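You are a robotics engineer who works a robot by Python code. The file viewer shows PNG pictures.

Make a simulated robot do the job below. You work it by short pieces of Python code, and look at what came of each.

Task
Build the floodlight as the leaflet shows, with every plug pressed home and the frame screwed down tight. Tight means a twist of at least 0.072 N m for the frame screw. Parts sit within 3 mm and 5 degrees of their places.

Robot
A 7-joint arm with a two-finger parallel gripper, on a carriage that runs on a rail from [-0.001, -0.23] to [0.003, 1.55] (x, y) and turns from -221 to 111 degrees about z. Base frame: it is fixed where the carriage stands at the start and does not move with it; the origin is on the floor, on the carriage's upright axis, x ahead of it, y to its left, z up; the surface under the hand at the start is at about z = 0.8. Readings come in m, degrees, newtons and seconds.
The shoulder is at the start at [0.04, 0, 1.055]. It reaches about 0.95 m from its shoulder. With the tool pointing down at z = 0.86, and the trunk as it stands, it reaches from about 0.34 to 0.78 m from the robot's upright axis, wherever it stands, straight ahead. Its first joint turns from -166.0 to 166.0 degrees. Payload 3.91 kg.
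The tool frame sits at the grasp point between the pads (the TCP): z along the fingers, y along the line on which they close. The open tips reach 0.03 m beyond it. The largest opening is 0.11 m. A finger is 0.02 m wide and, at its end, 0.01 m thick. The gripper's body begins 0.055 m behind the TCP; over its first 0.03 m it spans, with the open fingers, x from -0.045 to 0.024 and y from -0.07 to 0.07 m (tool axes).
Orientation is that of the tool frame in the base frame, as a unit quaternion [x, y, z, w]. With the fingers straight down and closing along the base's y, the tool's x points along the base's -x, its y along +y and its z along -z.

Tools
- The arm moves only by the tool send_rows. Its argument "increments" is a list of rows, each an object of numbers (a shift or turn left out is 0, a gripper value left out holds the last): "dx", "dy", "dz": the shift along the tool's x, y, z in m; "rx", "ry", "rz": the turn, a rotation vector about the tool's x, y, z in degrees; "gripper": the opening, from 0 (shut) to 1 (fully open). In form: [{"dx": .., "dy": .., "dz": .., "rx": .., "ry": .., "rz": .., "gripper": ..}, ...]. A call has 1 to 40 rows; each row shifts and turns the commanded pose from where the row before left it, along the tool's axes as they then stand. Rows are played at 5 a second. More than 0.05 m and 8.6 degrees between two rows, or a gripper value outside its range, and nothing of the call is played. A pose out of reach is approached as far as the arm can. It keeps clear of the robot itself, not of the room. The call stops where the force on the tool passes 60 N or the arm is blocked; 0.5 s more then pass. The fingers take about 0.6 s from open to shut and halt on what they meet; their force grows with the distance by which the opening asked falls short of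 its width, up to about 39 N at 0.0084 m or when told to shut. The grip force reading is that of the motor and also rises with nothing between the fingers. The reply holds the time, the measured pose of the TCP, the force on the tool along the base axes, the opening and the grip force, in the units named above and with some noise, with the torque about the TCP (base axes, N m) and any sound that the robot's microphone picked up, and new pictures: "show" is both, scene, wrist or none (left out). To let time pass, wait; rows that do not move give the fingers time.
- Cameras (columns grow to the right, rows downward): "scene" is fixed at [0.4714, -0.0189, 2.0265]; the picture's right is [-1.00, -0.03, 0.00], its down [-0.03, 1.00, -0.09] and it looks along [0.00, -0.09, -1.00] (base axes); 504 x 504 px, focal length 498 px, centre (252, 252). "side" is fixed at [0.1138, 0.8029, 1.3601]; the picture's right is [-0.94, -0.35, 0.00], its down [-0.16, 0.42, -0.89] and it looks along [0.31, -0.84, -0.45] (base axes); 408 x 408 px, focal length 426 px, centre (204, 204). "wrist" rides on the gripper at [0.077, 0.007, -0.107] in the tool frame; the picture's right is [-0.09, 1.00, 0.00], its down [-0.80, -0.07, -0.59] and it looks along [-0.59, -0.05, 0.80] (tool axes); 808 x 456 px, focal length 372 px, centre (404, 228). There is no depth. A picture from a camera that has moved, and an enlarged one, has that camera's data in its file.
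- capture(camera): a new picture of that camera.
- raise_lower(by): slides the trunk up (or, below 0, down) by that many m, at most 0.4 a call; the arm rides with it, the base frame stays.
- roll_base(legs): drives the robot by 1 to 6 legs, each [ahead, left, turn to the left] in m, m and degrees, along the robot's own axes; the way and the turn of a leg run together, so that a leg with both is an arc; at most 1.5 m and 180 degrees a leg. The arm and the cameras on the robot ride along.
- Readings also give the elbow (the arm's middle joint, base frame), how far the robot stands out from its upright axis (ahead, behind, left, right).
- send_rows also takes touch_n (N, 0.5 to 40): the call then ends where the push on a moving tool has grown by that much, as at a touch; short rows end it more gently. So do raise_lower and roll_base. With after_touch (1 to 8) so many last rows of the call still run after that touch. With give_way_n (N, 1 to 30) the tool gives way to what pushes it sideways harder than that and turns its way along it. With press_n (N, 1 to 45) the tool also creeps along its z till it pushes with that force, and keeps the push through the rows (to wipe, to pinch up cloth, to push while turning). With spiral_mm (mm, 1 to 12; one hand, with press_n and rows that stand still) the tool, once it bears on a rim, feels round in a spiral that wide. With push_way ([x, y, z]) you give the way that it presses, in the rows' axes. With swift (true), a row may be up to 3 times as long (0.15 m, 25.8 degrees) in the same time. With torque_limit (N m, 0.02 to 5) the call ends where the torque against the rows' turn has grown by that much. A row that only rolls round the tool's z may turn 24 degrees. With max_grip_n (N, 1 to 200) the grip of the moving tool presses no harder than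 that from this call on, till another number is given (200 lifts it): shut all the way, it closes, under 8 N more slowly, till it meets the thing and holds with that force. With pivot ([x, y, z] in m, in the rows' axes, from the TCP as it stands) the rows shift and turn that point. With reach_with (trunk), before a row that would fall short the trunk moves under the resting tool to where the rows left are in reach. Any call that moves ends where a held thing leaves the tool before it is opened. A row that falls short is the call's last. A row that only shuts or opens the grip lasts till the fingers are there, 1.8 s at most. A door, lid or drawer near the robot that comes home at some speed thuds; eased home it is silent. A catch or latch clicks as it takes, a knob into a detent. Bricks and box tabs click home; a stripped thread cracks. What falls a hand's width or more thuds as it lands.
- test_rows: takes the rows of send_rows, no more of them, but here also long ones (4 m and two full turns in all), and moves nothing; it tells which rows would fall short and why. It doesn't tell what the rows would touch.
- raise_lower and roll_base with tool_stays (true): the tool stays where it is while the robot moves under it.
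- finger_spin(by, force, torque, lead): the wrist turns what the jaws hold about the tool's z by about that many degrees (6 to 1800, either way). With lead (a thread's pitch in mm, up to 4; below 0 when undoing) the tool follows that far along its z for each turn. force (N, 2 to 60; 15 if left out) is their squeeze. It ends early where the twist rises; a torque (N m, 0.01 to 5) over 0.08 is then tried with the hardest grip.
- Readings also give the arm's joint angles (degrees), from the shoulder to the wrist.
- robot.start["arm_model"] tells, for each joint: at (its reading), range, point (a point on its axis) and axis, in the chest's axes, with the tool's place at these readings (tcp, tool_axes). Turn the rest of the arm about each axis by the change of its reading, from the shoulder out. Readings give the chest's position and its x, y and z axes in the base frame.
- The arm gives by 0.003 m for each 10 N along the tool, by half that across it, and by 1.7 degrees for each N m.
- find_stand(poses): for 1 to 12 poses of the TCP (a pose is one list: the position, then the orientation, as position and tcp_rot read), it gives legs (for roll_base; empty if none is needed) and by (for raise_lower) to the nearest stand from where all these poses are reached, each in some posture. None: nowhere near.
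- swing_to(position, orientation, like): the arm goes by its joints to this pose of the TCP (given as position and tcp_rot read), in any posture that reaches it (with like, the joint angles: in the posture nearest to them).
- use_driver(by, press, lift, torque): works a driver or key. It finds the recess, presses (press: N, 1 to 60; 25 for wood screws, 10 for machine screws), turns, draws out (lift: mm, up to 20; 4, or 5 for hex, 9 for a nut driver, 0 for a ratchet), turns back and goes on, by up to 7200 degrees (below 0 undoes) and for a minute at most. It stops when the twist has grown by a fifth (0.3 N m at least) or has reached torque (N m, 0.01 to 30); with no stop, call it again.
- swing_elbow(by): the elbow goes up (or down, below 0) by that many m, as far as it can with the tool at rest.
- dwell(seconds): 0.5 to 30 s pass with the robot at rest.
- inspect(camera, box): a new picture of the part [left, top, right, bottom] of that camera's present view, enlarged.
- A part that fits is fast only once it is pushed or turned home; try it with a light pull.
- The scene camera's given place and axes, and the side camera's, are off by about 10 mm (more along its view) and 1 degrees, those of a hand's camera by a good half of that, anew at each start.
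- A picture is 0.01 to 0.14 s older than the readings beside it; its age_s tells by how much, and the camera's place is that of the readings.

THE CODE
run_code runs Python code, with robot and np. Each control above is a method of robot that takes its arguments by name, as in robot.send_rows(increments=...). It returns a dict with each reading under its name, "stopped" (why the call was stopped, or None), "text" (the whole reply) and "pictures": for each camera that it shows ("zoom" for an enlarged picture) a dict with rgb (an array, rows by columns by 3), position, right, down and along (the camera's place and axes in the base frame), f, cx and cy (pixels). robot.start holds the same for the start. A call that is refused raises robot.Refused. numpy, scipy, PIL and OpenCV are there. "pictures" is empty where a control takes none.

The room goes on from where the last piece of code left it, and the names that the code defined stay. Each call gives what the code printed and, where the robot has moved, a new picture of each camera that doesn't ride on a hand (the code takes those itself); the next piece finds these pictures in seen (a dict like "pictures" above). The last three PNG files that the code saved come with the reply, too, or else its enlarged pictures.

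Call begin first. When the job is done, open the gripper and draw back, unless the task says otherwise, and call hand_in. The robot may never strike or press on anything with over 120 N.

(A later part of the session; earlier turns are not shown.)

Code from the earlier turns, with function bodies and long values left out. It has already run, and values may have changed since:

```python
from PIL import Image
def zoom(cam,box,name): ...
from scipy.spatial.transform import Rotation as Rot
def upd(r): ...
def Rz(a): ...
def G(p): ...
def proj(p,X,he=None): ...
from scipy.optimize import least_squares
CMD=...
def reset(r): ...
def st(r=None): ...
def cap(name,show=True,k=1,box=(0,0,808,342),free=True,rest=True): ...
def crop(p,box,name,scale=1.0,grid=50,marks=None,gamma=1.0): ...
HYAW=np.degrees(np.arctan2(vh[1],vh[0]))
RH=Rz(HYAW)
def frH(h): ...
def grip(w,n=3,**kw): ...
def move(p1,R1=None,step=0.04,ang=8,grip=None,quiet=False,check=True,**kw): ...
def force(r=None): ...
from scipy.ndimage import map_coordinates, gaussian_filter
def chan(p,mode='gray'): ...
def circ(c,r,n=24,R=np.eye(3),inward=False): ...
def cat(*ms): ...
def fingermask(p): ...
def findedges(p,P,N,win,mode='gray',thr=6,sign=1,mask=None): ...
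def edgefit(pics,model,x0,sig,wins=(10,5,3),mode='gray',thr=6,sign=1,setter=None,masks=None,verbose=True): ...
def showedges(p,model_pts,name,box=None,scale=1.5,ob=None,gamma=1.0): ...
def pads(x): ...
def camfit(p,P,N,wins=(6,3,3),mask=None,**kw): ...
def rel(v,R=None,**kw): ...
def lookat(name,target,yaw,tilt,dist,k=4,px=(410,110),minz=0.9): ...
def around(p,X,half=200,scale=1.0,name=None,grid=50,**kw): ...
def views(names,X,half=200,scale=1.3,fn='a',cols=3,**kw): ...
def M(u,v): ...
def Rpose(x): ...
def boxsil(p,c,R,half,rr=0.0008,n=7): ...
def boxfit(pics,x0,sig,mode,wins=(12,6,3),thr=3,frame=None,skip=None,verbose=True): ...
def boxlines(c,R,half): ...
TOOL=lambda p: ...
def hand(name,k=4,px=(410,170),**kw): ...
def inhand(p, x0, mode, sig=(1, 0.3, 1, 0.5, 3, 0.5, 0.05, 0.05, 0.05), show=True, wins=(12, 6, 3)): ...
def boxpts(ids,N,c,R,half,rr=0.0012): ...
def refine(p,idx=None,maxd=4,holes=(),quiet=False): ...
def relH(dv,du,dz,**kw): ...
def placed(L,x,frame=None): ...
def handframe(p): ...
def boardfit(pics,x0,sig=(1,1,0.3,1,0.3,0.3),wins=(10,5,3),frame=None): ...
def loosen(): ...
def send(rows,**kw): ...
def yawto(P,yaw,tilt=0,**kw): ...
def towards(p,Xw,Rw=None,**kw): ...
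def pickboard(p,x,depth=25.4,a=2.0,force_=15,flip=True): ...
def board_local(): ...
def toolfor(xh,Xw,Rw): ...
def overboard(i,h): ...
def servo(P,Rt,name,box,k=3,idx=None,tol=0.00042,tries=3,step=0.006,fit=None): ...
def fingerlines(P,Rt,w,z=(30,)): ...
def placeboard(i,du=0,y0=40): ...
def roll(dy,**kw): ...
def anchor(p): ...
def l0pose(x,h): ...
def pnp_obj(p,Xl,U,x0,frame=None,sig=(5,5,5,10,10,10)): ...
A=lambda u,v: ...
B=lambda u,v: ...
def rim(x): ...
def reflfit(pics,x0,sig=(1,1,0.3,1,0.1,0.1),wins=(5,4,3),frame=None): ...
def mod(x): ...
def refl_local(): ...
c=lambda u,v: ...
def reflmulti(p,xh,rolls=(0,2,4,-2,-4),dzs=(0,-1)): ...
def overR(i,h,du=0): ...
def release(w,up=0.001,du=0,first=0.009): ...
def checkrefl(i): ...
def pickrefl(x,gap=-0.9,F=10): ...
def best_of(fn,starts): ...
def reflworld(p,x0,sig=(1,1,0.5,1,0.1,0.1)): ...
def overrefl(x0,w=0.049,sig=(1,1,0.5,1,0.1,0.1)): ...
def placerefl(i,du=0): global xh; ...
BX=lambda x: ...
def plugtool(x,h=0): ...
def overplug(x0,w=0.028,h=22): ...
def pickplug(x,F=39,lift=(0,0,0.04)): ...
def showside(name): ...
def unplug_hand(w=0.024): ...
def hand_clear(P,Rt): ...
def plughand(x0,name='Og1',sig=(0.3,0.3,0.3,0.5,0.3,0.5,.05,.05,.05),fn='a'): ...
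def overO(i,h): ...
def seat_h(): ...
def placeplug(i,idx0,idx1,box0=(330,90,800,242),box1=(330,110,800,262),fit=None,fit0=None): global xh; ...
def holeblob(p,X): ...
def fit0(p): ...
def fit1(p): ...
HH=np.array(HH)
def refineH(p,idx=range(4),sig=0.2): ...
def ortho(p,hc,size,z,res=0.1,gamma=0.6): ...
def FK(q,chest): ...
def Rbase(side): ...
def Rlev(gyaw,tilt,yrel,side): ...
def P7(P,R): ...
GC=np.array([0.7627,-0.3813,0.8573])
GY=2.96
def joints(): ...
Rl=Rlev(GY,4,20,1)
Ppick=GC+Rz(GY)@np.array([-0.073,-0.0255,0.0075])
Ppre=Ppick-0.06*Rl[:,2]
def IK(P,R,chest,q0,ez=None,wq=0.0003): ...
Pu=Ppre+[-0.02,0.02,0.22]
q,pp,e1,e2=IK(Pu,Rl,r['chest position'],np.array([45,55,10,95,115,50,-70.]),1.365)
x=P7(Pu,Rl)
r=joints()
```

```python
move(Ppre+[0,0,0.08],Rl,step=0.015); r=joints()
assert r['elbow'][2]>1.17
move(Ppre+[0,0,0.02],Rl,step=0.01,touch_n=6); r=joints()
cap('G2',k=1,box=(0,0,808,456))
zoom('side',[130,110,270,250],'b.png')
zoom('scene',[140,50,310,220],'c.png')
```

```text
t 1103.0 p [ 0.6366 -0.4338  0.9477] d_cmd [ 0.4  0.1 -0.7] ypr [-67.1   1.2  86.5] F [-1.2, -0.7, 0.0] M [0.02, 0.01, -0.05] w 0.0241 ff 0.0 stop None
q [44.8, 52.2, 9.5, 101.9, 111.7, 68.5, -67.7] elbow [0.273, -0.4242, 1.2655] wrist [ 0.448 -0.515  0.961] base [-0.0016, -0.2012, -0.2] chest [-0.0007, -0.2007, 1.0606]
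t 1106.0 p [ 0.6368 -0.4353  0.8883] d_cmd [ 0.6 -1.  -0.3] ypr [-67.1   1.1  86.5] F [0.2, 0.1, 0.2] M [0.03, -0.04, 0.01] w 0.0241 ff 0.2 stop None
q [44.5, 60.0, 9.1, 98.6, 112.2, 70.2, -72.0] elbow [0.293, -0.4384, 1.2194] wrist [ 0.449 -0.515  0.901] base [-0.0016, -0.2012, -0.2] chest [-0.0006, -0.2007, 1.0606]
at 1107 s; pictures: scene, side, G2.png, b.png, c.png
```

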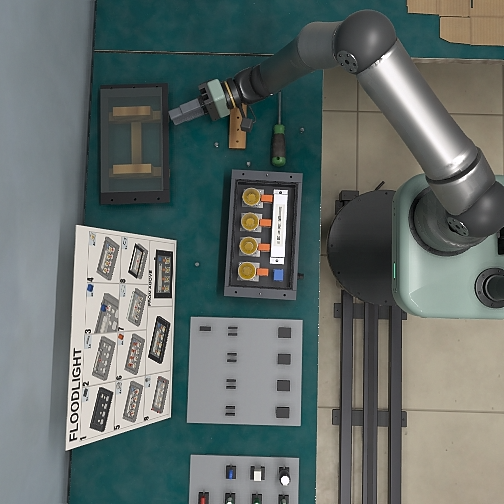

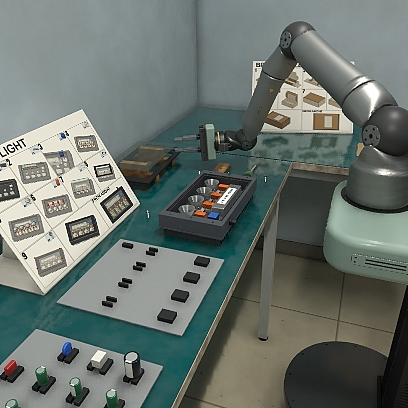

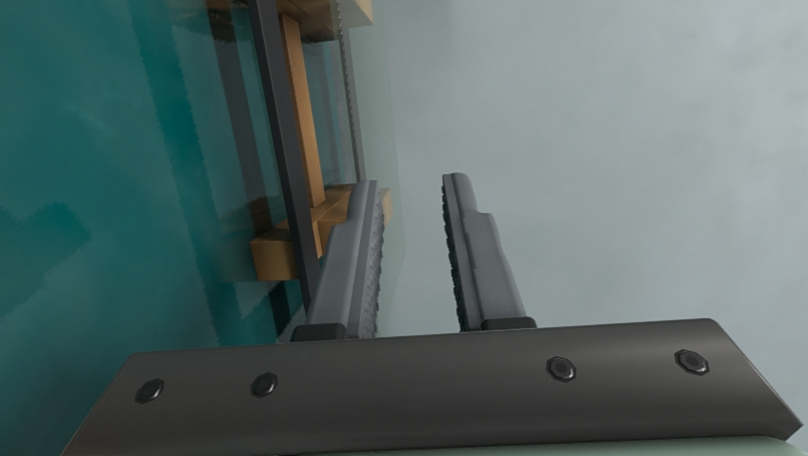

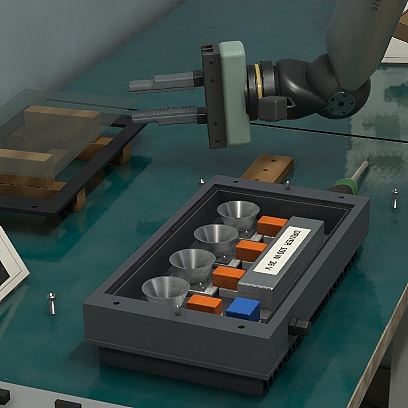

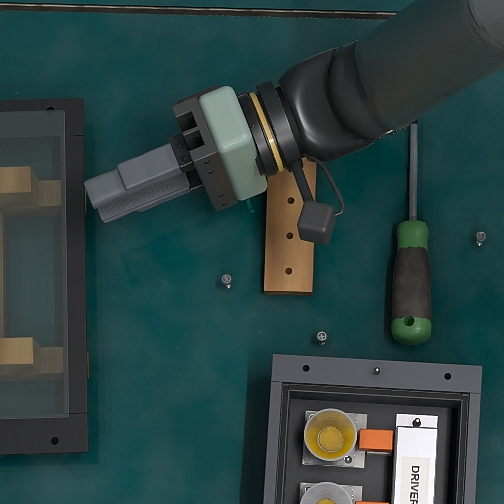

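```python
move(Ppre,Rl,step=0.005,touch_n=4)
move(Ppick-0.042*Rl[:,2],Rl,step=0.005,touch_n=4)
p=cap('G3',k=3,box=(270,0,540,304),show=False)
def gpt(a,b,z,C=None,yaw=None):
    C=GC if C is None else C; yaw=GY if yaw is None else yaw
    X=np.array([C[0],C[1],0])+Rz(yaw)@np.array([a,b,0])/1000; X[2]=z/1000; return X
mk=[proj(p,gpt(-73,b,z)) for b in (-30,-10,10,30,50) for z in (855.3,859.3)]
print(np.round(mk,1))
crop(p,(0,0,p['rgb'].shape[1],p['rgb'].shape[0]),'a.png',scale=1.0,grid=100,marks=None,gamma=0.8)
print(p['rgb'].shape)
```

```text
t 1108.0 p [ 0.6365 -0.4344  0.8688] d_cmd [ 0.4 -0.4  0.1] ypr [-67.1   1.2  86.5] F [0.6, 0.2, 0.2] M [0.02, 0.02, 0.0] w 0.0241 ff 0.0 stop None
t 1109.3 p [ 0.6526 -0.4263  0.8665] d_cmd [ 0.1  0.5 -0.9] ypr [-67.1   1.3  86.6] F [0.6, 0.2, -0.3] M [-0.02, 0.01, -0.01] w 0.0241 ff 0.0 stop None
[[[1177.4  584.3]]

 [[1204.1  582.4]]

 [[1163.5  447.4]]

 [[1191.1  445.1]]

 [[1148.5  300.4]]

 [[1177.1  297.5]]

 [[1132.3  142.2]]

 [[1162.   138.6]]

 [[1114.9  -28.8]]

 [[1145.7  -33. ]]]
(1368, 2424, 3)
at 1110 s; pictures: scene, side
```

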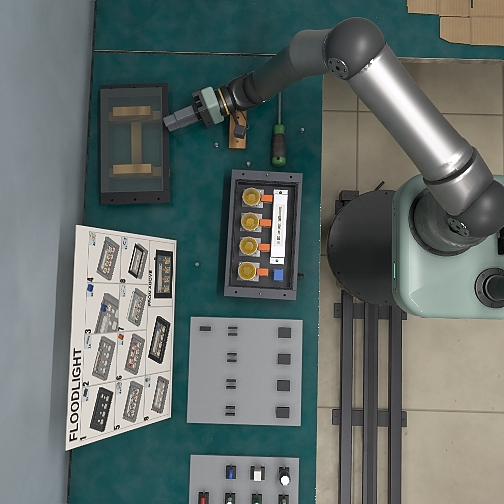

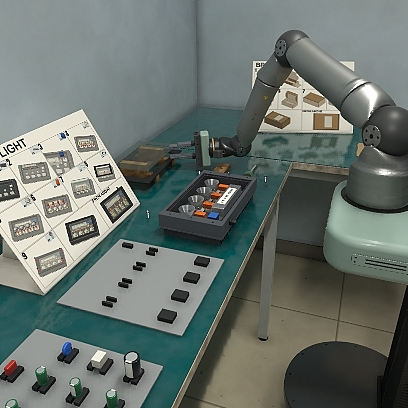

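```python
from PIL import ImageDraw
def showp(p,box,fn,scale=1.0,pts=(),gamma=1.0,contrast=None):
    a=p['rgb'][box[1]:box[3],box[0]:box[2]].astype(float)/255
    if contrast is not None: a=np.clip((a-contrast[0])/(contrast[1]-contrast[0]),0,1)
    im=Image.fromarray((a**gamma*255).astype(np.uint8)).resize((int((box[2]-box[0])*scale),int((box[3]-box[1])*scale)),Image.BICUBIC)
    d=ImageDraw.Draw(im)
    for u_,v_ in np.array(pts).reshape(-1,2):
        x_=(u_+0.5-box[0])*scale;y_=(v_+0.5-box[1])*scale
        d.ellipse([x_-2,y_-2,x_+2,y_+2],fill=(255,0,0))
    im.save(fn)
showp(p,(900,0,1550,912),'g3.png',1.0,mk)
```

```text
at 1110 s; pictures: g3.png
```

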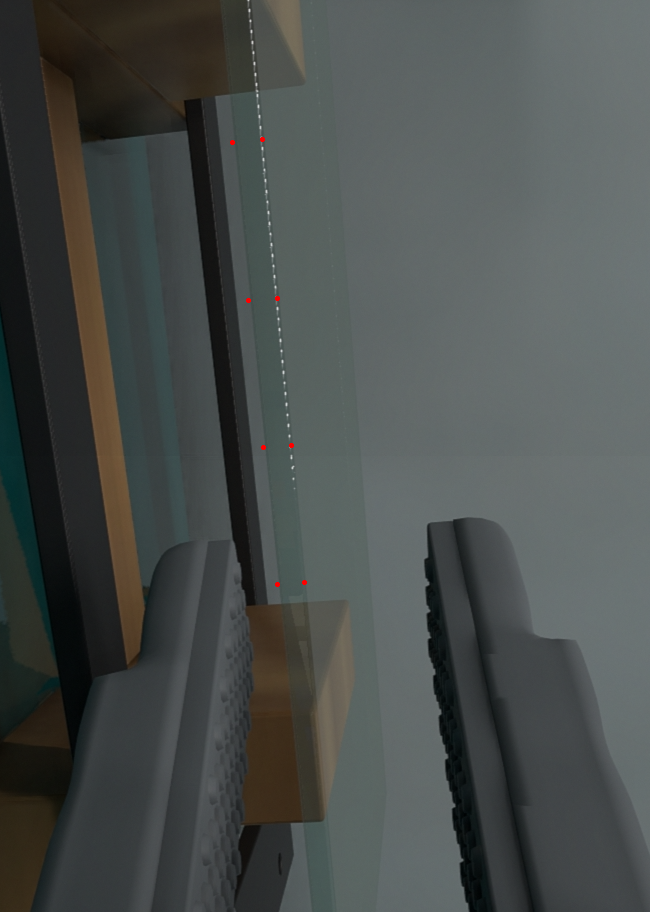

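```python
F0=force(); print(F0)
move(Ppick,Rl,step=0.005,touch_n=3)
p=cap('G4',k=3,box=(270,0,540,304),show=False)
mk=[proj(p,gpt(-73,b,z)) for b in (-30,-10,10,30,50) for z in (855.3,859.3)]
showp(p,(900,0,1550,912),'g4.png',1.0,mk)
print(force())
zoom('scene',[90,70,230,210],'c.png')
```

```text
[ 0.11  0.02 -0.06]
t 1112.0 p [ 0.6921 -0.4115  0.8646] d_cmd [ 0.9 -0.9 -0.2] ypr [-66.8   1.4  86.2] F [-0.3, -0.4, -0.6] M [-0.03, 0.0, -0.02] w 0.0241 ff 0.1 stop None
[-0.19 -0.15  0.08]
at 1112 s; pictures: scene, side, g4.png, c.png
```

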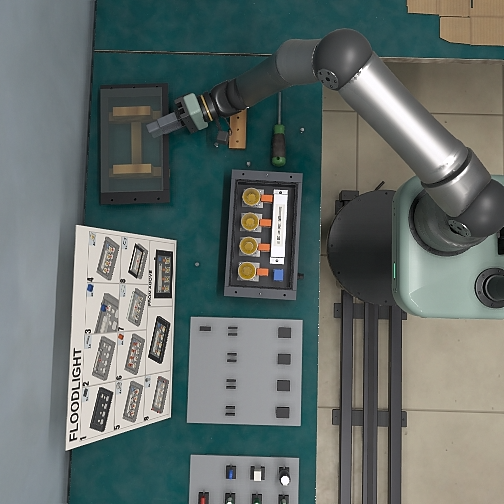

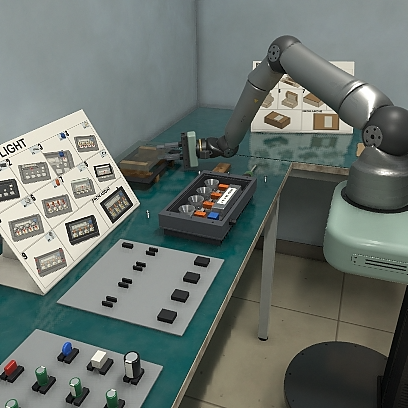

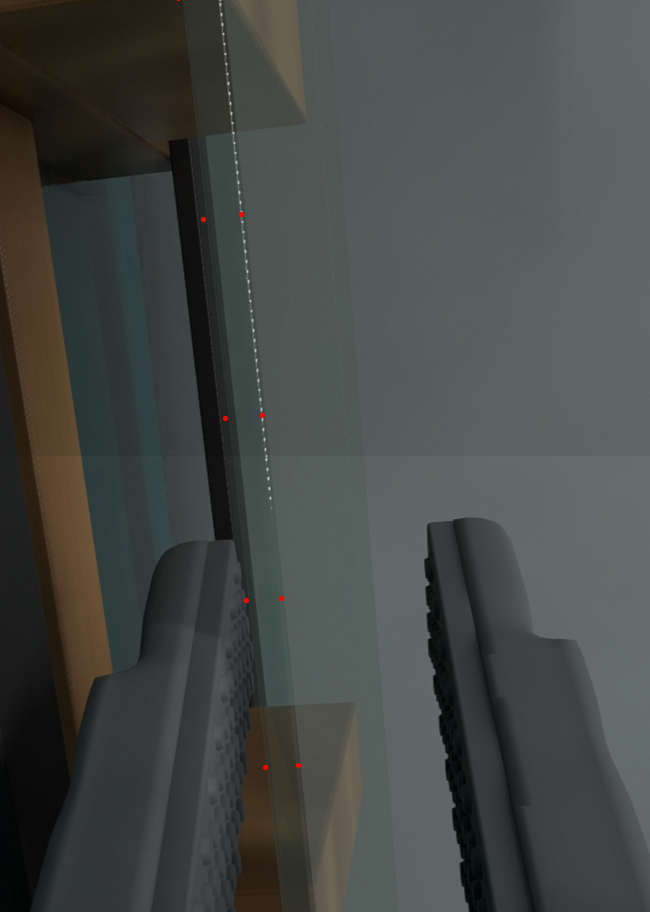

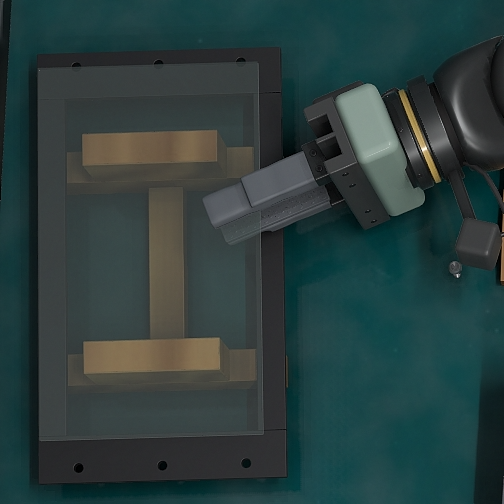

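```python
for w in (0.020,0.016,0.012,0.008):
    grip(w,n=2); print(w,force())
grip(0.0,n=5); print(force()); st()
p=cap('G5',k=3,box=(270,0,540,304),show=False)
showp(p,(900,0,1550,912),'g5.png',1.0)
```

```text
0.02 [-0.12 -0.19 -0.07]
0.016 [-0.02 -0.2  -0.91]
0.012 [-0.26  0.27 -1.69]
0.008 [-0.18 -0.13 -1.5 ]
[-0.15  0.14  0.77]
t 1117.8 p [ 0.6915 -0.4101  0.8649] d_cmd [0.2 0.7 0.2] ypr [-66.8   1.3  86.6] F [-0.15, 0.14, 0.77] M [0.0, -0.38, 0.01] w 0.0038 ff 39.1 stop None
at 1118 s; pictures: scene, side, g5.png
```

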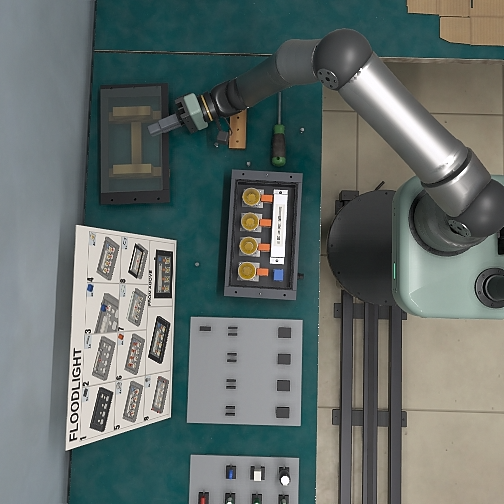

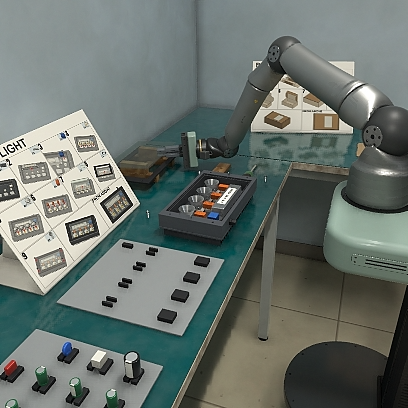

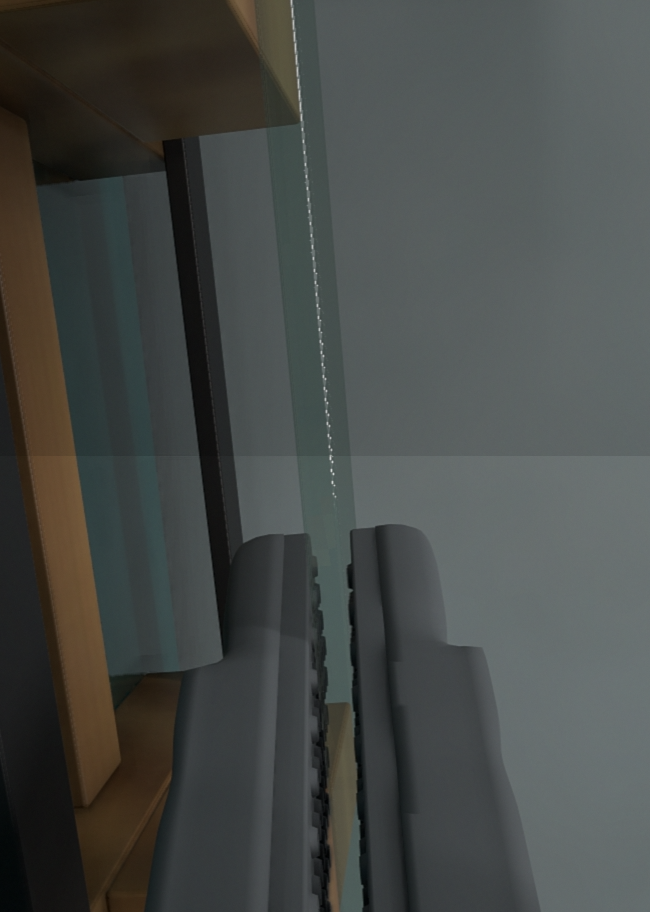

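```python
move(Ppick+[0,0,0.005],Rl,step=0.001); print(force()); st()
move(Ppick+[0,0,0.015],Rl,step=0.002); print(force()); st()
p=cap('G6',k=3,box=(270,0,540,304),show=False)
showp(p,(900,0,1550,912),'g6.png',1.0)
zoom('side',[100,115,220,235],'b.png')
zoom('scene',[90,70,230,210],'c.png')
```

```text
t 1119.7 p [ 0.6911 -0.4099  0.8667] d_cmd [-0.   0.6 -3.1] ypr [-66.7   1.5  85.6] F [1.0, -0.1, -2.6] M [-0.11, 0.25, 0.02] w 0.0038 ff 38.8 stop None
[ 1.  -0.1 -2.6]
t 1119.7 p [ 0.6911 -0.4099  0.8667] d_cmd [-0.   0.6 -3.1] ypr [-66.7   1.5  85.6] F [1.0, -0.1, -2.6] M [-0.11, 0.25, 0.02] w 0.0038 ff 38.8 stop None
t 1121.4 p [ 0.6921 -0.4097  0.8795] d_cmd [ 1.   0.8 -0.3] ypr [-66.8   1.7  86.4] F [-0.1, -0.3, -3.9] M [-0.13, 0.23, -0.01] w 0.0038 ff 38.6 stop None
[-0.1 -0.3 -3.9]
t 1121.4 p [ 0.6921 -0.4097  0.8795] d_cmd [ 1.   0.8 -0.3] ypr [-66.8   1.7  86.4] F [-0.1, -0.3, -3.9] M [-0.13, 0.23, -0.01] w 0.0038 ff 38.6 stop None
at 1122 s; pictures: scene, side, g6.png, b.png, c.png
```

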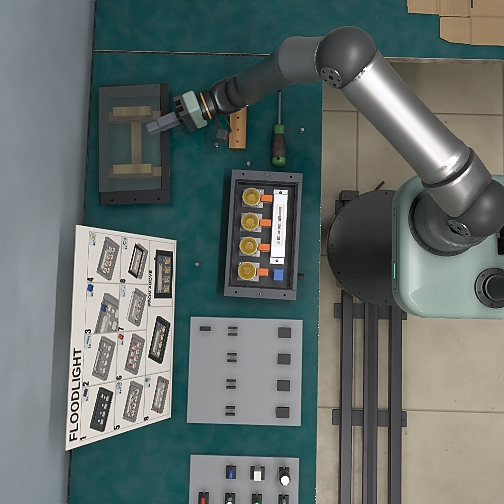

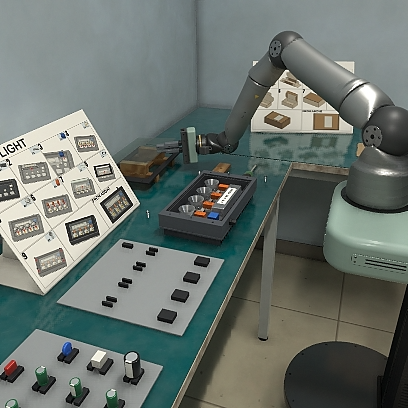

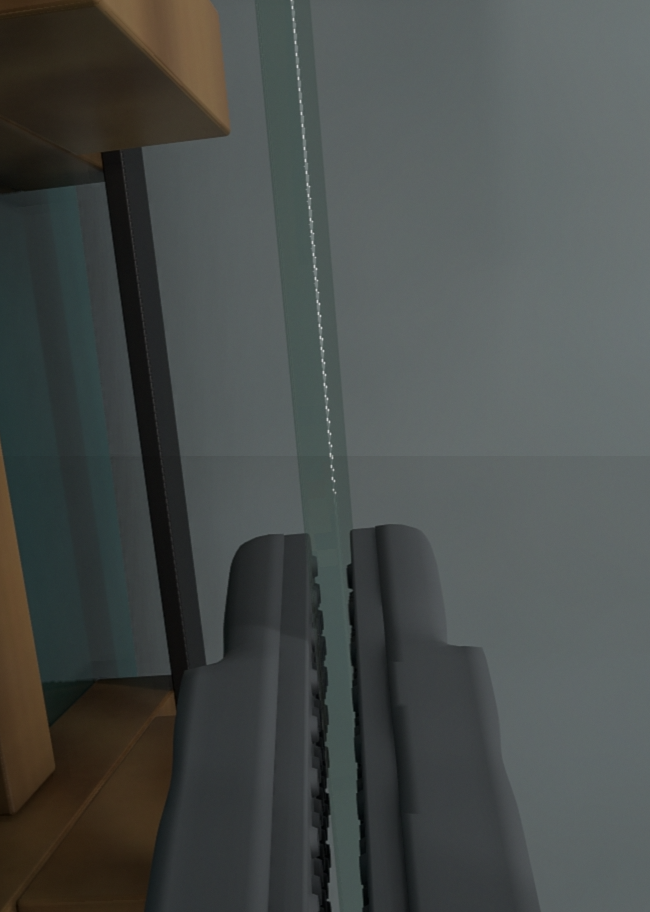

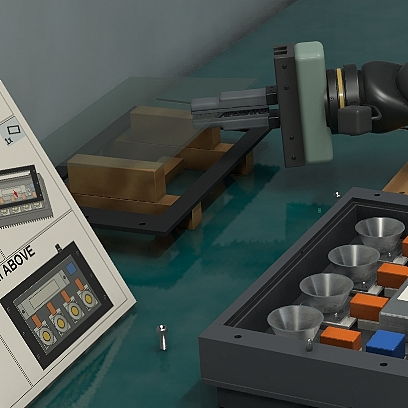

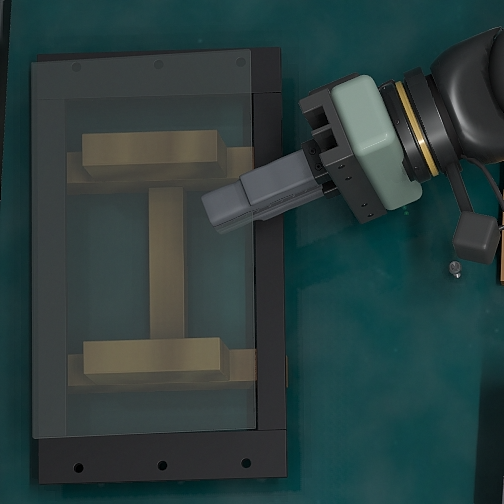

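```python
move(Ppick+[-0.01,0,0.09],Rl,step=0.008); r=joints()
Rq=Rlev(HYAW,3,20,1)
move(np.array([0.45,-0.47,0.955]),Rq,step=0.012); r=joints()
print(force())
```

```text
t 1124.2 p [ 0.6824 -0.4096  0.9538] d_cmd [ 1.3  0.9 -1. ] ypr [-66.7   1.7  86.3] F [-0.1, -0.6, -4.1] M [-0.09, 0.28, 0.02] w 0.0038 ff 39.6 stop None
q [41.2, 53.5, 11.8, 97.1, 114.0, 63.6, -65.8] elbow [0.2885, -0.4086, 1.2586] wrist [ 0.494 -0.49   0.968] base [-0.0016, -0.2012, -0.2] chest [-0.0004, -0.2008, 1.0606]
t 1128.9 p [ 0.45   -0.4694  0.955 ] d_cmd [-0.   0.6 -0. ] ypr [-71.8   1.3  87.2] F [-0.7, 0.1, -3.4] M [-0.11, 0.26, 0.01] w 0.0038 ff 39.0 stop None
q [59.1, 43.4, 2.5, 125.2, 103.4, 82.6, -78.0] elbow [0.1865, -0.4498, 1.3099] wrist [ 0.256 -0.533  0.966] base [-0.0016, -0.2012, -0.2] chest [-0.0005, -0.2008, 1.0606]
[ 0.64 -0.21 -3.04]
at 1129 s; pictures: scene, side
```

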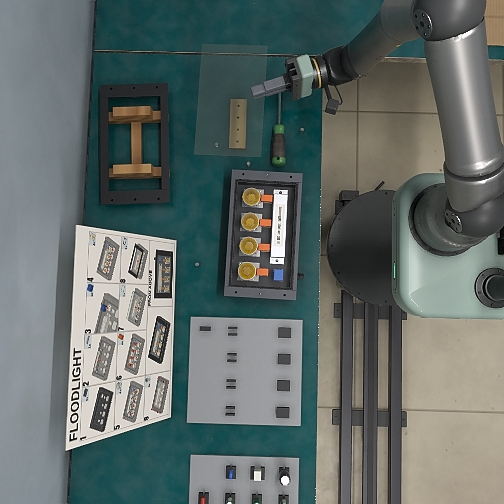

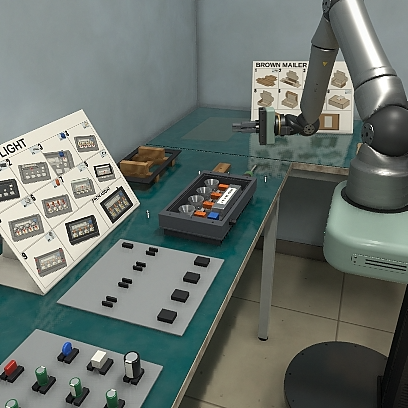

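```python
roll(0.30); st(); r=joints(); print(force()); print(CMD['p'])
```

```text
None [-0.0017, 0.0951, 0.3] [0.4521, -0.1703, 0.9541] [-0.0001, 0.0964, 1.0602]
t 1131.3 p [ 0.4521 -0.1703  0.9541] d_cmd [0. 0. 0.] ypr [-71.7   1.3  87.1] F [0.5, -0.3, -3.8] M [-0.1, 0.23, 0.0] w 0.0038 ff 39.5 stop None
q [59.1, 43.5, 2.5, 125.1, 103.4, 82.7, -78.0] elbow [0.1907, -0.1477, 1.3098] wrist [ 0.257 -0.236  0.965] base [-0.0018, 0.0955, 0.3] chest [-0.0001, 0.0968, 1.0602]
[ 0.41 -0.78 -3.77]
[ 0.4521 -0.1703  0.9541]
at 1132 s; pictures: scene, side
```

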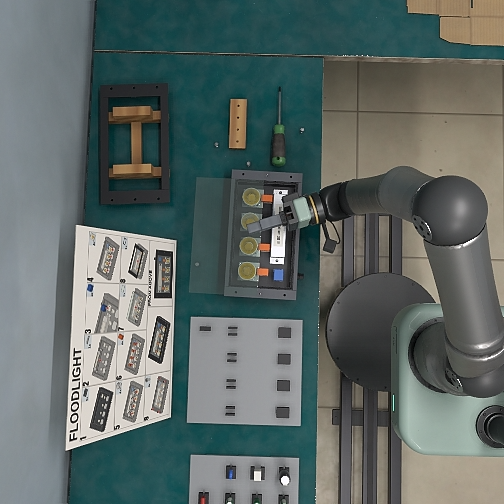

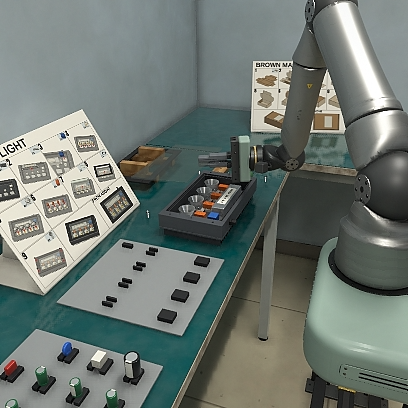

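```python
Rq=Rlev(HYAW,2,20,1)
Ppl=frH([-114,-25.5,865.7])
move(Ppl+[0,0,0.089],Rq,step=0.01); r=joints()
move(Ppl+[0,0,0.02],Rq,step=0.006,touch_n=4); r=joints(); print(force())
def sc(box,fn=None):
    r=robot.inspect(camera='scene',box=box); p=r['pictures']['zoom']
    if fn: Image.fromarray(p['rgb']).save(fn)
    return p
pa=sc([225,160,325,260],'a.png'); pb=sc([225,215,325,315],'b.png')
zoom('side',[150,140,300,290],'c.png')
print({k:v for k,v in pa.items() if k!='rgb'})
```

```text
t 1135.3 p [ 0.3225 -0.184   0.9558] d_cmd [-1.1  0.3  1.1] ypr [-72.1   0.9  87.9] F [0.2, 0.7, -4.4] M [-0.06, 0.23, -0.01] w 0.0038 ff 39.0 stop None
q [70.1, 42.4, -6.1, 132.3, 87.9, 92.3, -83.9] elbow [0.1313, -0.1696, 1.3163] wrist [ 0.128 -0.247  0.961] base [-0.0027, 0.0979, 0.2] chest [0.0006, 0.0974, 1.0596]
t 1138.7 p [ 0.3248 -0.1839  0.8868] d_cmd [1.2 0.4 1.1] ypr [-72.3   0.9  87.9] F [0.7, -0.2, -4.5] M [-0.09, 0.28, -0.03] w 0.0038 ff 38.7 stop None
q [70.5, 53.9, -5.2, 127.9, 88.6, 92.2, -91.0] elbow [0.1453, -0.2121, 1.2517] wrist [ 0.13  -0.248  0.893] base [-0.0027, 0.0979, 0.2] chest [0.0006, 0.0974, 1.0596]
[-0.03  0.06 -3.24]
{'position': array([ 0.4714, -0.0189,  2.0265]), 'right': array([-0.9996, -0.0295,  0.    ]), 'down': array([-0.0294,  0.9958, -0.0866]), 'along': array([ 0.0026, -0.0866, -0.9962]), 'f': 2510.5, 'cx': 136.1, 'cy': 463.7, 'age_s': 0.046}
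at 1139 s; pictures: scene, side, a.png, b.png, c.png
```

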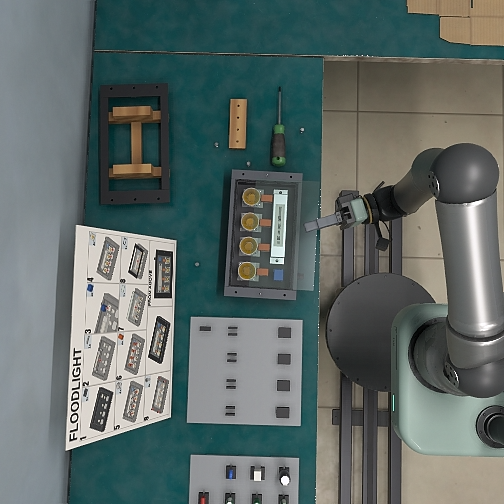

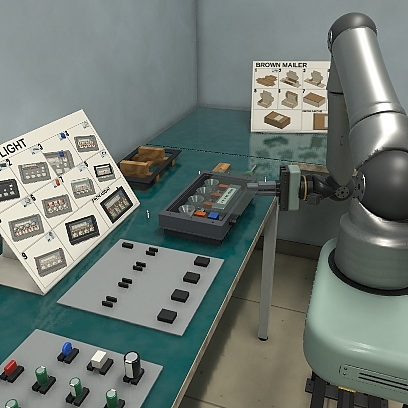

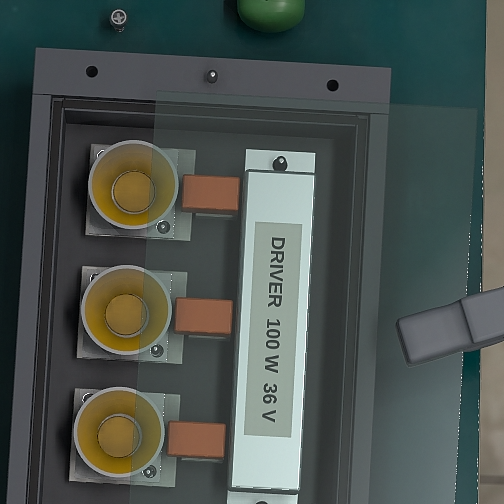

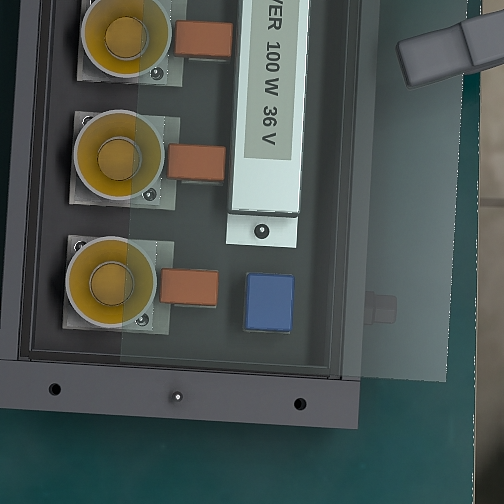

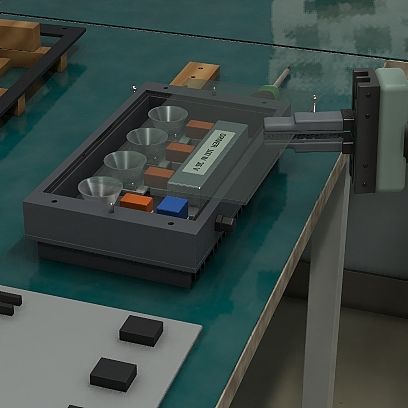

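```python
def scavg(box,n=4,cam='scene'):
    ps=[robot.inspect(camera=cam,box=box)['pictures']['zoom'] for i in range(n)]
    p=dict(ps[0]); p['rgb']=np.mean([q['rgb'].astype(float) for q in ps],0); return p
BA=[228,142,312,226]; BB=[220,232,304,316]
pa=scavg(BA); pb=scavg(BB)
SC={'x':np.zeros(4)}
def sproj(p,X,x=None):
    x=SC['x'] if x is None else x
    Rc=np.array([p['right'],p['down'],p['along']],float)
    Rc=Rc@Rot.from_rotvec(x[:3]).as_matrix().T
    d=(np.atleast_2d(X)-(np.array(p['position'])+[0,0,x[3]]))@Rc.T
    return np.c_[p['cx']+p['f']*d[:,0]/d[:,2],p['cy']+p['f']*d[:,1]/d[:,2]]
def darkc(p,uv,r=10):
    g=p['rgb'].mean(2)
    u_,v_=uv
    for it in range(3):
        a0,b0=int(round(u_))-r,int(round(v_))-r
        w=g[b0:b0+2*r+1,a0:a0+2*r+1]
        bg=np.median(np.r_[w[0],w[-1],w[:,0],w[:,-1]]); lo=np.percentile(w,5)
        m=np.clip((bg-w)/(bg-lo)*1.6-0.3,0,1)
        yy,xx=np.mgrid[:2*r+1,:2*r+1]
        u_,v_=a0+(m*xx).sum()/m.sum(),b0+(m*yy).sum()/m.sum()
    return np.array([u_,v_])
Image.fromarray(np.hstack([pa['rgb'],pb['rgb']]).astype(np.uint8)).save('a.png')
print(np.array(HH)); print(sproj(pa,np.array(HH)),sproj(pb,np.array(HH)))
```

```text
[[ 0.3832 -0.2993  0.8617]
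 [ 0.3932 -0.0228  0.8618]
 [ 0.4955 -0.3035  0.8617]
 [ 0.5054 -0.0268  0.8617]]
[[387.2932 216.4444]
 [345.5803 915.8017]
 [104.4416 197.9864]
 [ 57.0943 896.9085]] [[ 435.2932 -323.5556]
 [ 393.5803  375.8017]
 [ 152.4416 -342.0136]
 [ 105.0943  356.9085]]
at 1139 s; pictures: a.png
```

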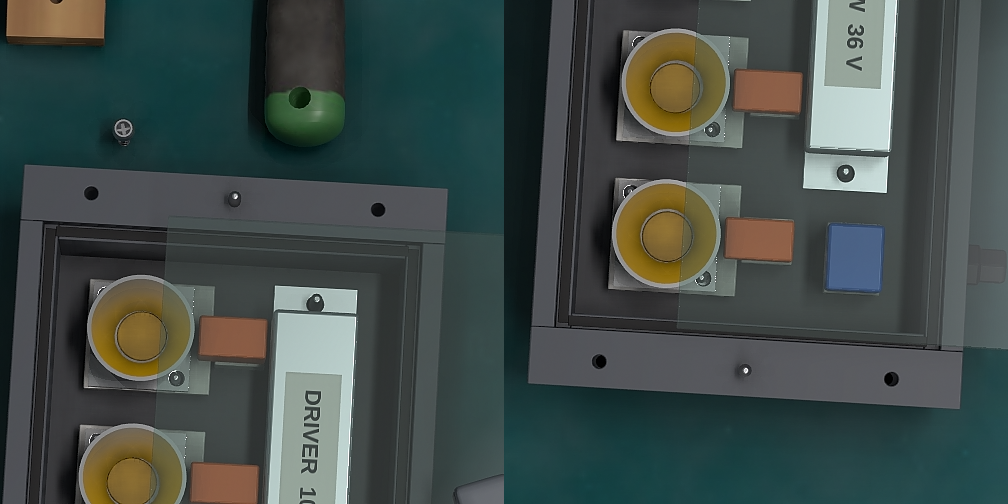

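```python
HHa=np.array(HH)
ob_=[(pa,0,darkc(pa,(378,209))),(pa,2,darkc(pa,(91,193))),(pb,1,darkc(pb,(387,379))),(pb,3,darkc(pb,(95,361)))]
def f_(x): return np.concatenate([sproj(p_,HHa[i],x)[0]-uv_ for p_,i,uv_ in ob_])
s_=least_squares(f_,np.zeros(4)); SC['x']=s_.x; print(np.degrees(s_.x[:3]),s_.x[3],s_.fun.round(2))
def frHv(V,U,Z):
    V,U,Z=np.broadcast_arrays(V,U,Z)
    o=frH([0,0,0]); 
    return o+ (np.stack([V,U,Z],-1)/1000)@RH.T
print(frHv(np.array(10.),20.,861.), frH([10,20,861]))
def sprof(p,axis,lo,hi,t0,t1,zf,res=0.1):
    s=np.arange(lo,hi,res); t=np.linspace(t0,t1,40)
    Sg,Tg=np.meshgrid(s,t)
    V,U=(Tg,Sg) if axis=='u' else (Sg,Tg)
    X=frHv(V,U,zf(V,U)).reshape(-1,3)
    uv=sproj(p,X)
    g=p['rgb'].mean(2)
    return s,map_coordinates(g,[uv[:,1],uv[:,0]],order=3,mode='nearest').reshape(Sg.shape).mean(0)
def edges_(s,g,thr=1.0):
    d=gaussian_filter(g,2.5,order=1)/ (s[1]-s[0])
    return [(round(float(s[i]),1),round(float(d[i]),1)) for i in range(1,len(d)-1) if abs(d[i])>thr and abs(d[i])>=abs(d[i-1]) and abs(d[i])>abs(d[i+1])]
zg=lambda V,U: 885.7+2-(V+114)*0.05
zr=lambda V,U: 861.7+0*V
for t in ((-60,-45),(-30,-15),(10,25)):
    print('glass -u',t,edges_(*sprof(pa,'u',-131,-117,*t,zg),3))
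    print('glass +u',t,edges_(*sprof(pb,'u',117,131,*t,zg),3))
print('glass -u out',edges_(*sprof(pa,'u',-131,-117,-92,-80,zg),3))
print('glass +u out',edges_(*sprof(pb,'u',117,131,-88,-80,zg),3))
print('recess -u',edges_(*sprof(pa,'u',-131,-112,40,65,zr),3))
print('recess +u',edges_(*sprof(pb,'u',112,131,40,65,zr),3))
print('far edge',edges_(*sprof(pa,'v',24,40,-116,-106,zg),3),edges_(*sprof(pb,'v',24,40,110,118,zg),3))
```

```text
[-0.0821  0.1708 -0.3322] -0.015978526322965703 [-0.11  0.44 -0.03 -0.32  0.4  -0.12 -0.26 -0.01]
[ 0.4491 -0.1433  0.861 ] [ 0.4491 -0.1433  0.861 ]
glass -u (-60, -45) [(-130.4, 20.6), (-126.2, -15.6), (-125.4, 10.6), (-121.9, 5.0), (-121.2, -52.2), (-119.9, 33.0), (-119.2, -27.2), (-118.6, 6.2)]
glass +u (-60, -45) [(121.2, 39.0), (121.9, -40.4), (122.5, 6.2), (125.1, -36.2), (125.8, 57.9), (126.4, -69.6), (127.0, 113.1), (127.7, -10.0)]
glass -u (-30, -15) [(-126.5, -15.2), (-125.7, 11.7), (-122.2, 4.7), (-121.5, -49.5), (-120.1, 31.4), (-119.5, -27.1), (-118.9, 5.8)]
glass +u (-30, -15) [(120.6, -4.6), (121.3, 31.6), (121.9, -41.9), (122.5, 6.3), (124.8, -30.9), (125.8, 67.6), (126.4, -70.7), (127.0, 105.5), (127.7, -8.7)]
glass -u (10, 25) [(-126.8, -14.9), (-126.1, 12.1), (-122.6, 4.6), (-121.9, -47.7), (-120.5, 30.3), (-119.9, -25.1), (-119.3, 5.4)]
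glass +u (10, 25) [(121.2, 30.5), (121.8, -39.7), (122.5, 6.5), (124.5, -29.2), (125.1, -12.0), (125.8, 63.1), (126.3, -63.9), (126.9, 96.7), (127.6, -8.6)]
glass -u out [(-125.8, 12.2), (-125.1, 9.0)]
glass +u out [(124.0, 4.8), (124.7, -47.1)]
recess -u [(-127.1, 10.1), (-126.4, -98.5), (-125.0, 72.5), (-124.4, -60.8), (-123.8, 13.8), (-121.1, -9.8), (-120.4, 76.2), (-119.5, -69.5), (-118.7, 4.6), (-117.4, -3.9), (-116.4, -6.1), (-115.9, -6.2), (-114.6, -6.5), (-113.8, -8.9), (-113.0, 46.2), (-112.3, -4.5)]
recess +u [(120.1, -4.1), (120.8, 58.2), (121.5, -76.1), (122.1, 12.5), (124.8, -14.1), (125.5, 63.6), (126.0, -62.5), (126.6, 94.7), (127.3, -8.9)]
far edge [(30.8, 5.0), (31.5, -35.6), (32.3, 3.0)] [(32.3, 9.4), (32.9, -24.9)]
at 1139 s; pictures: none, as the robot has not moved
```

```python
Rq=Rlev(HYAW+0.4,2,20,1)
Ppl=frH([-114,-25.3,865.7])
move(Ppl+[0,0,0.007],Rq,step=0.002); print(force())
def glassmeas(z0,slope=0.05,vfar=32):
    global pa,pb
    pa=scavg(BA); pb=scavg(BB)
    zg=lambda V,U: z0+2-(V+114)*slope
    for t in ((-88,-80),(-30,-15),(10,25)):
        print('glass',t,edges_(*sprof(pa,'u',-129,-122.6,*t,zg),5),edges_(*sprof(pb,'u',122.6,129,*t,zg),5))
    print('far edge',edges_(*sprof(pa,'v',vfar-8,vfar+8,-116,-106,zg),8),edges_(*sprof(pb,'v',vfar-8,vfar+8,110,118,zg),8))
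    Image.fromarray(np.hstack([pa['rgb'],pb['rgb']]).astype(np.uint8)).save('a.png')
glassmeas(872.7)
p=cap('G7',k=3,box=(270,0,540,304),show=False)
showp(p,(900,0,1550,912),'g7.png',1.0,gamma=0.8)
```

```text
t 1140.7 p [ 0.3248 -0.1846  0.8731] d_cmd [ 1.2 -0.5  0.4] ypr [-71.7   0.6  88.1] F [0.5, 0.1, -3.3] M [-0.07, 0.27, -0.01] w 0.0038 ff 38.4 stop None
[ 0.5  0.1 -3.3]
glass (-88, -80) [(-125.6, 18.9), (-124.7, 5.5)] [(125.0, -47.4)]
glass (-30, -15) [(-125.7, -15.4), (-125.2, 8.1), (-124.5, -45.7), (-123.2, 33.0)] [(125.0, -10.6), (125.6, 26.0), (126.1, -67.7), (126.8, 106.8), (127.4, -9.2)]
glass (10, 25) [(-125.0, -39.9), (-123.6, 31.1), (-122.9, -26.5)] [(125.0, -9.4), (125.5, 23.4), (126.1, -64.2), (126.7, 100.7), (127.4, -8.9)]
far edge [(32.5, -36.5)] [(31.2, 8.1), (31.9, -24.9)]
at 1141 s; pictures: scene, side, a.png, g7.png
```

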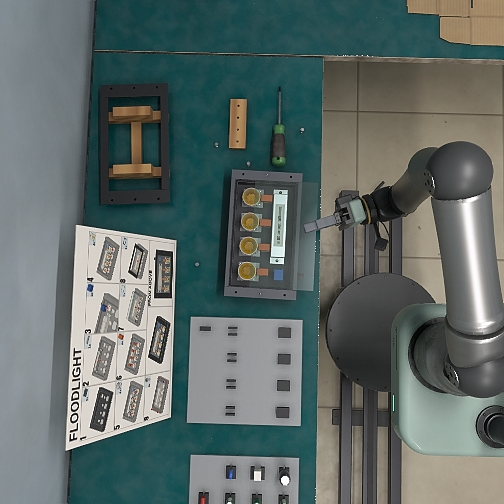

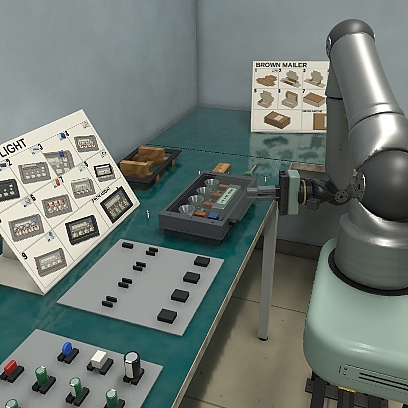

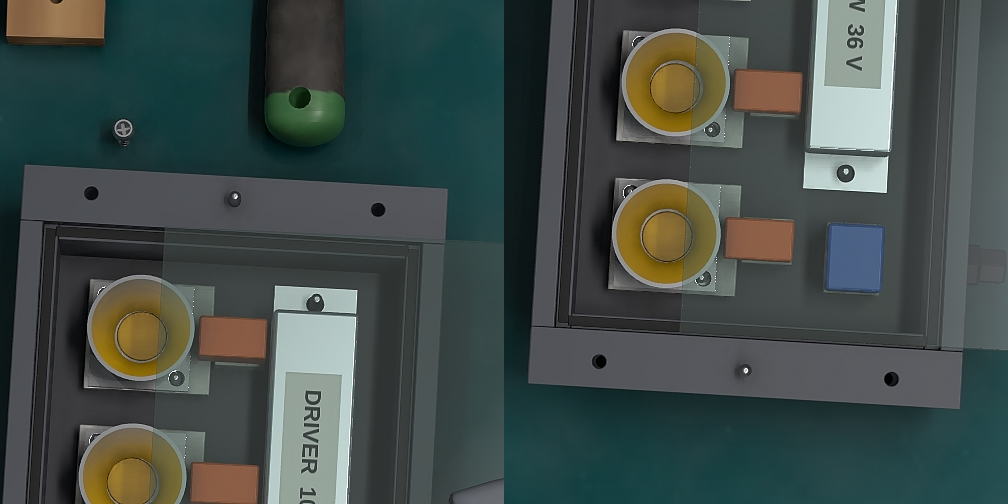

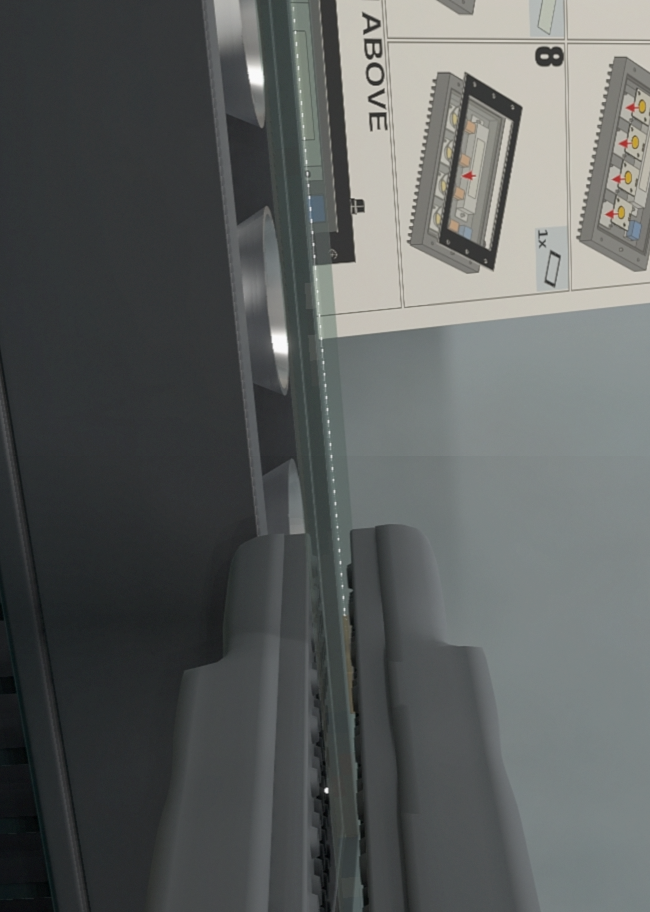

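```python
def fm(n=4):
    r=robot.send_rows(increments=[{}]*n); upd(r)
    return np.array(r['mean force']),np.array(r['moment']),r
for dz in (6,5,4,3,2,1.3,0.6,0,-0.6,-1.2):
    move(Ppl+[0,0,dz/1000],Rq,step=0.001,quiet=True)
    F,Mm,r=fm()
    print(dz,F,Mm,r['position'],[l for l in r['text'].split('\n') if 'heard' in l])
    if F[2]>-0.7: break
```

```text
6 [ 0.06 -0.21 -3.43] [-0.09  0.28  0.02] [0.3249, -0.1832, 0.8718] []
5 [ 0.03 -0.06 -3.4 ] [-0.08  0.2   0.03] [0.323, -0.1829, 0.8705] []
4 [ 0.12 -0.29 -3.58] [-0.06  0.26  0.01] [0.3234, -0.1832, 0.8694] []
3 [-0.02  0.1  -3.59] [-0.1   0.26 -0.02] [0.3228, -0.183, 0.87] []
2 [ 0.08 -0.12 -3.63] [-0.1   0.28  0.  ] [0.323, -0.1839, 0.8681] []
1.3 [-0.14 -0.16 -3.21] [-0.06  0.23 -0.02] [0.3221, -0.1837, 0.8673] []
0.6 [ 0.15 -0.02 -3.77] [-0.08  0.26 -0.02] [0.3221, -0.1837, 0.8673] []
0 [ 0.1   0.04 -3.21] [-0.01  0.25  0.01] [0.323, -0.1834, 0.8659] []
-0.6 [-0.01 -0.07 -1.01] [-0.05  0.13  0.07] [0.323, -0.1834, 0.8656] []
-1.2 [ 0.   -0.05  0.16] [-0.02  0.04  0.04] [0.323, -0.1834, 0.8655] []
at 1155 s; pictures: scene, side
```

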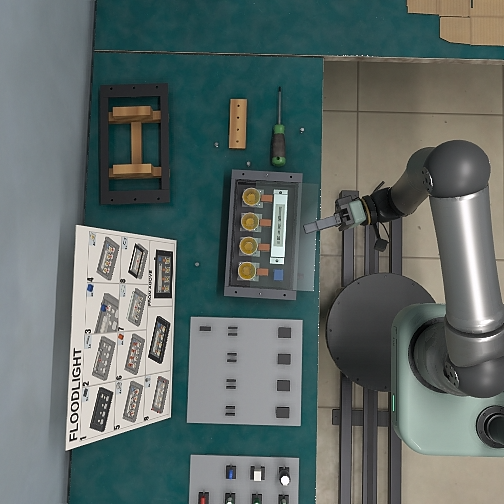

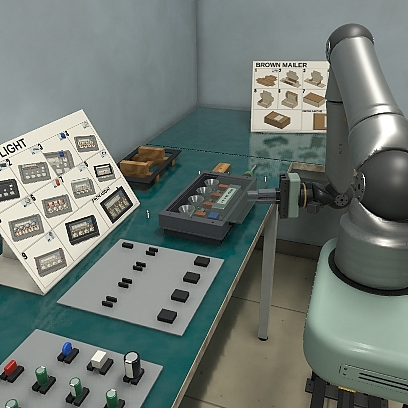

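```python
grip(0.009,n=3); print(force())
grip(0.016,n=3); print(force())
glassmeas(865.7,0.044)
p=cap('G8',k=3,box=(270,0,540,304),show=False)
showp(p,(900,0,1550,912),'g8.png',1.0,gamma=0.8)
zoom('side',[150,160,270,280],'c.png')
```

```text
[-0.07 -0.06 -0.37]
[-0.03  0.22 -0.19]
glass (-88, -80) [(-124.7, 18.4)] [(125.6, -45.3)]
glass (-30, -15) [(-126.8, 10.5), (-126.1, -106.3), (-124.7, 71.5), (-124.1, -21.5), (-123.6, 10.5)] [(124.9, -7.2), (125.5, 32.1), (126.0, -67.0), (126.7, 103.1), (127.4, -9.4)]
glass (10, 25) [(-127.1, 10.3), (-126.4, -104.4), (-125.0, 69.1), (-124.4, -28.1), (-123.8, 16.8)] [(124.8, -6.2), (125.4, 29.8), (126.0, -54.9), (126.7, 86.2), (127.3, -8.3)]
far edge [(30.8, -34.6)] [(30.2, -24.7)]
at 1159 s; pictures: scene, side, a.png, g8.png, c.png
```

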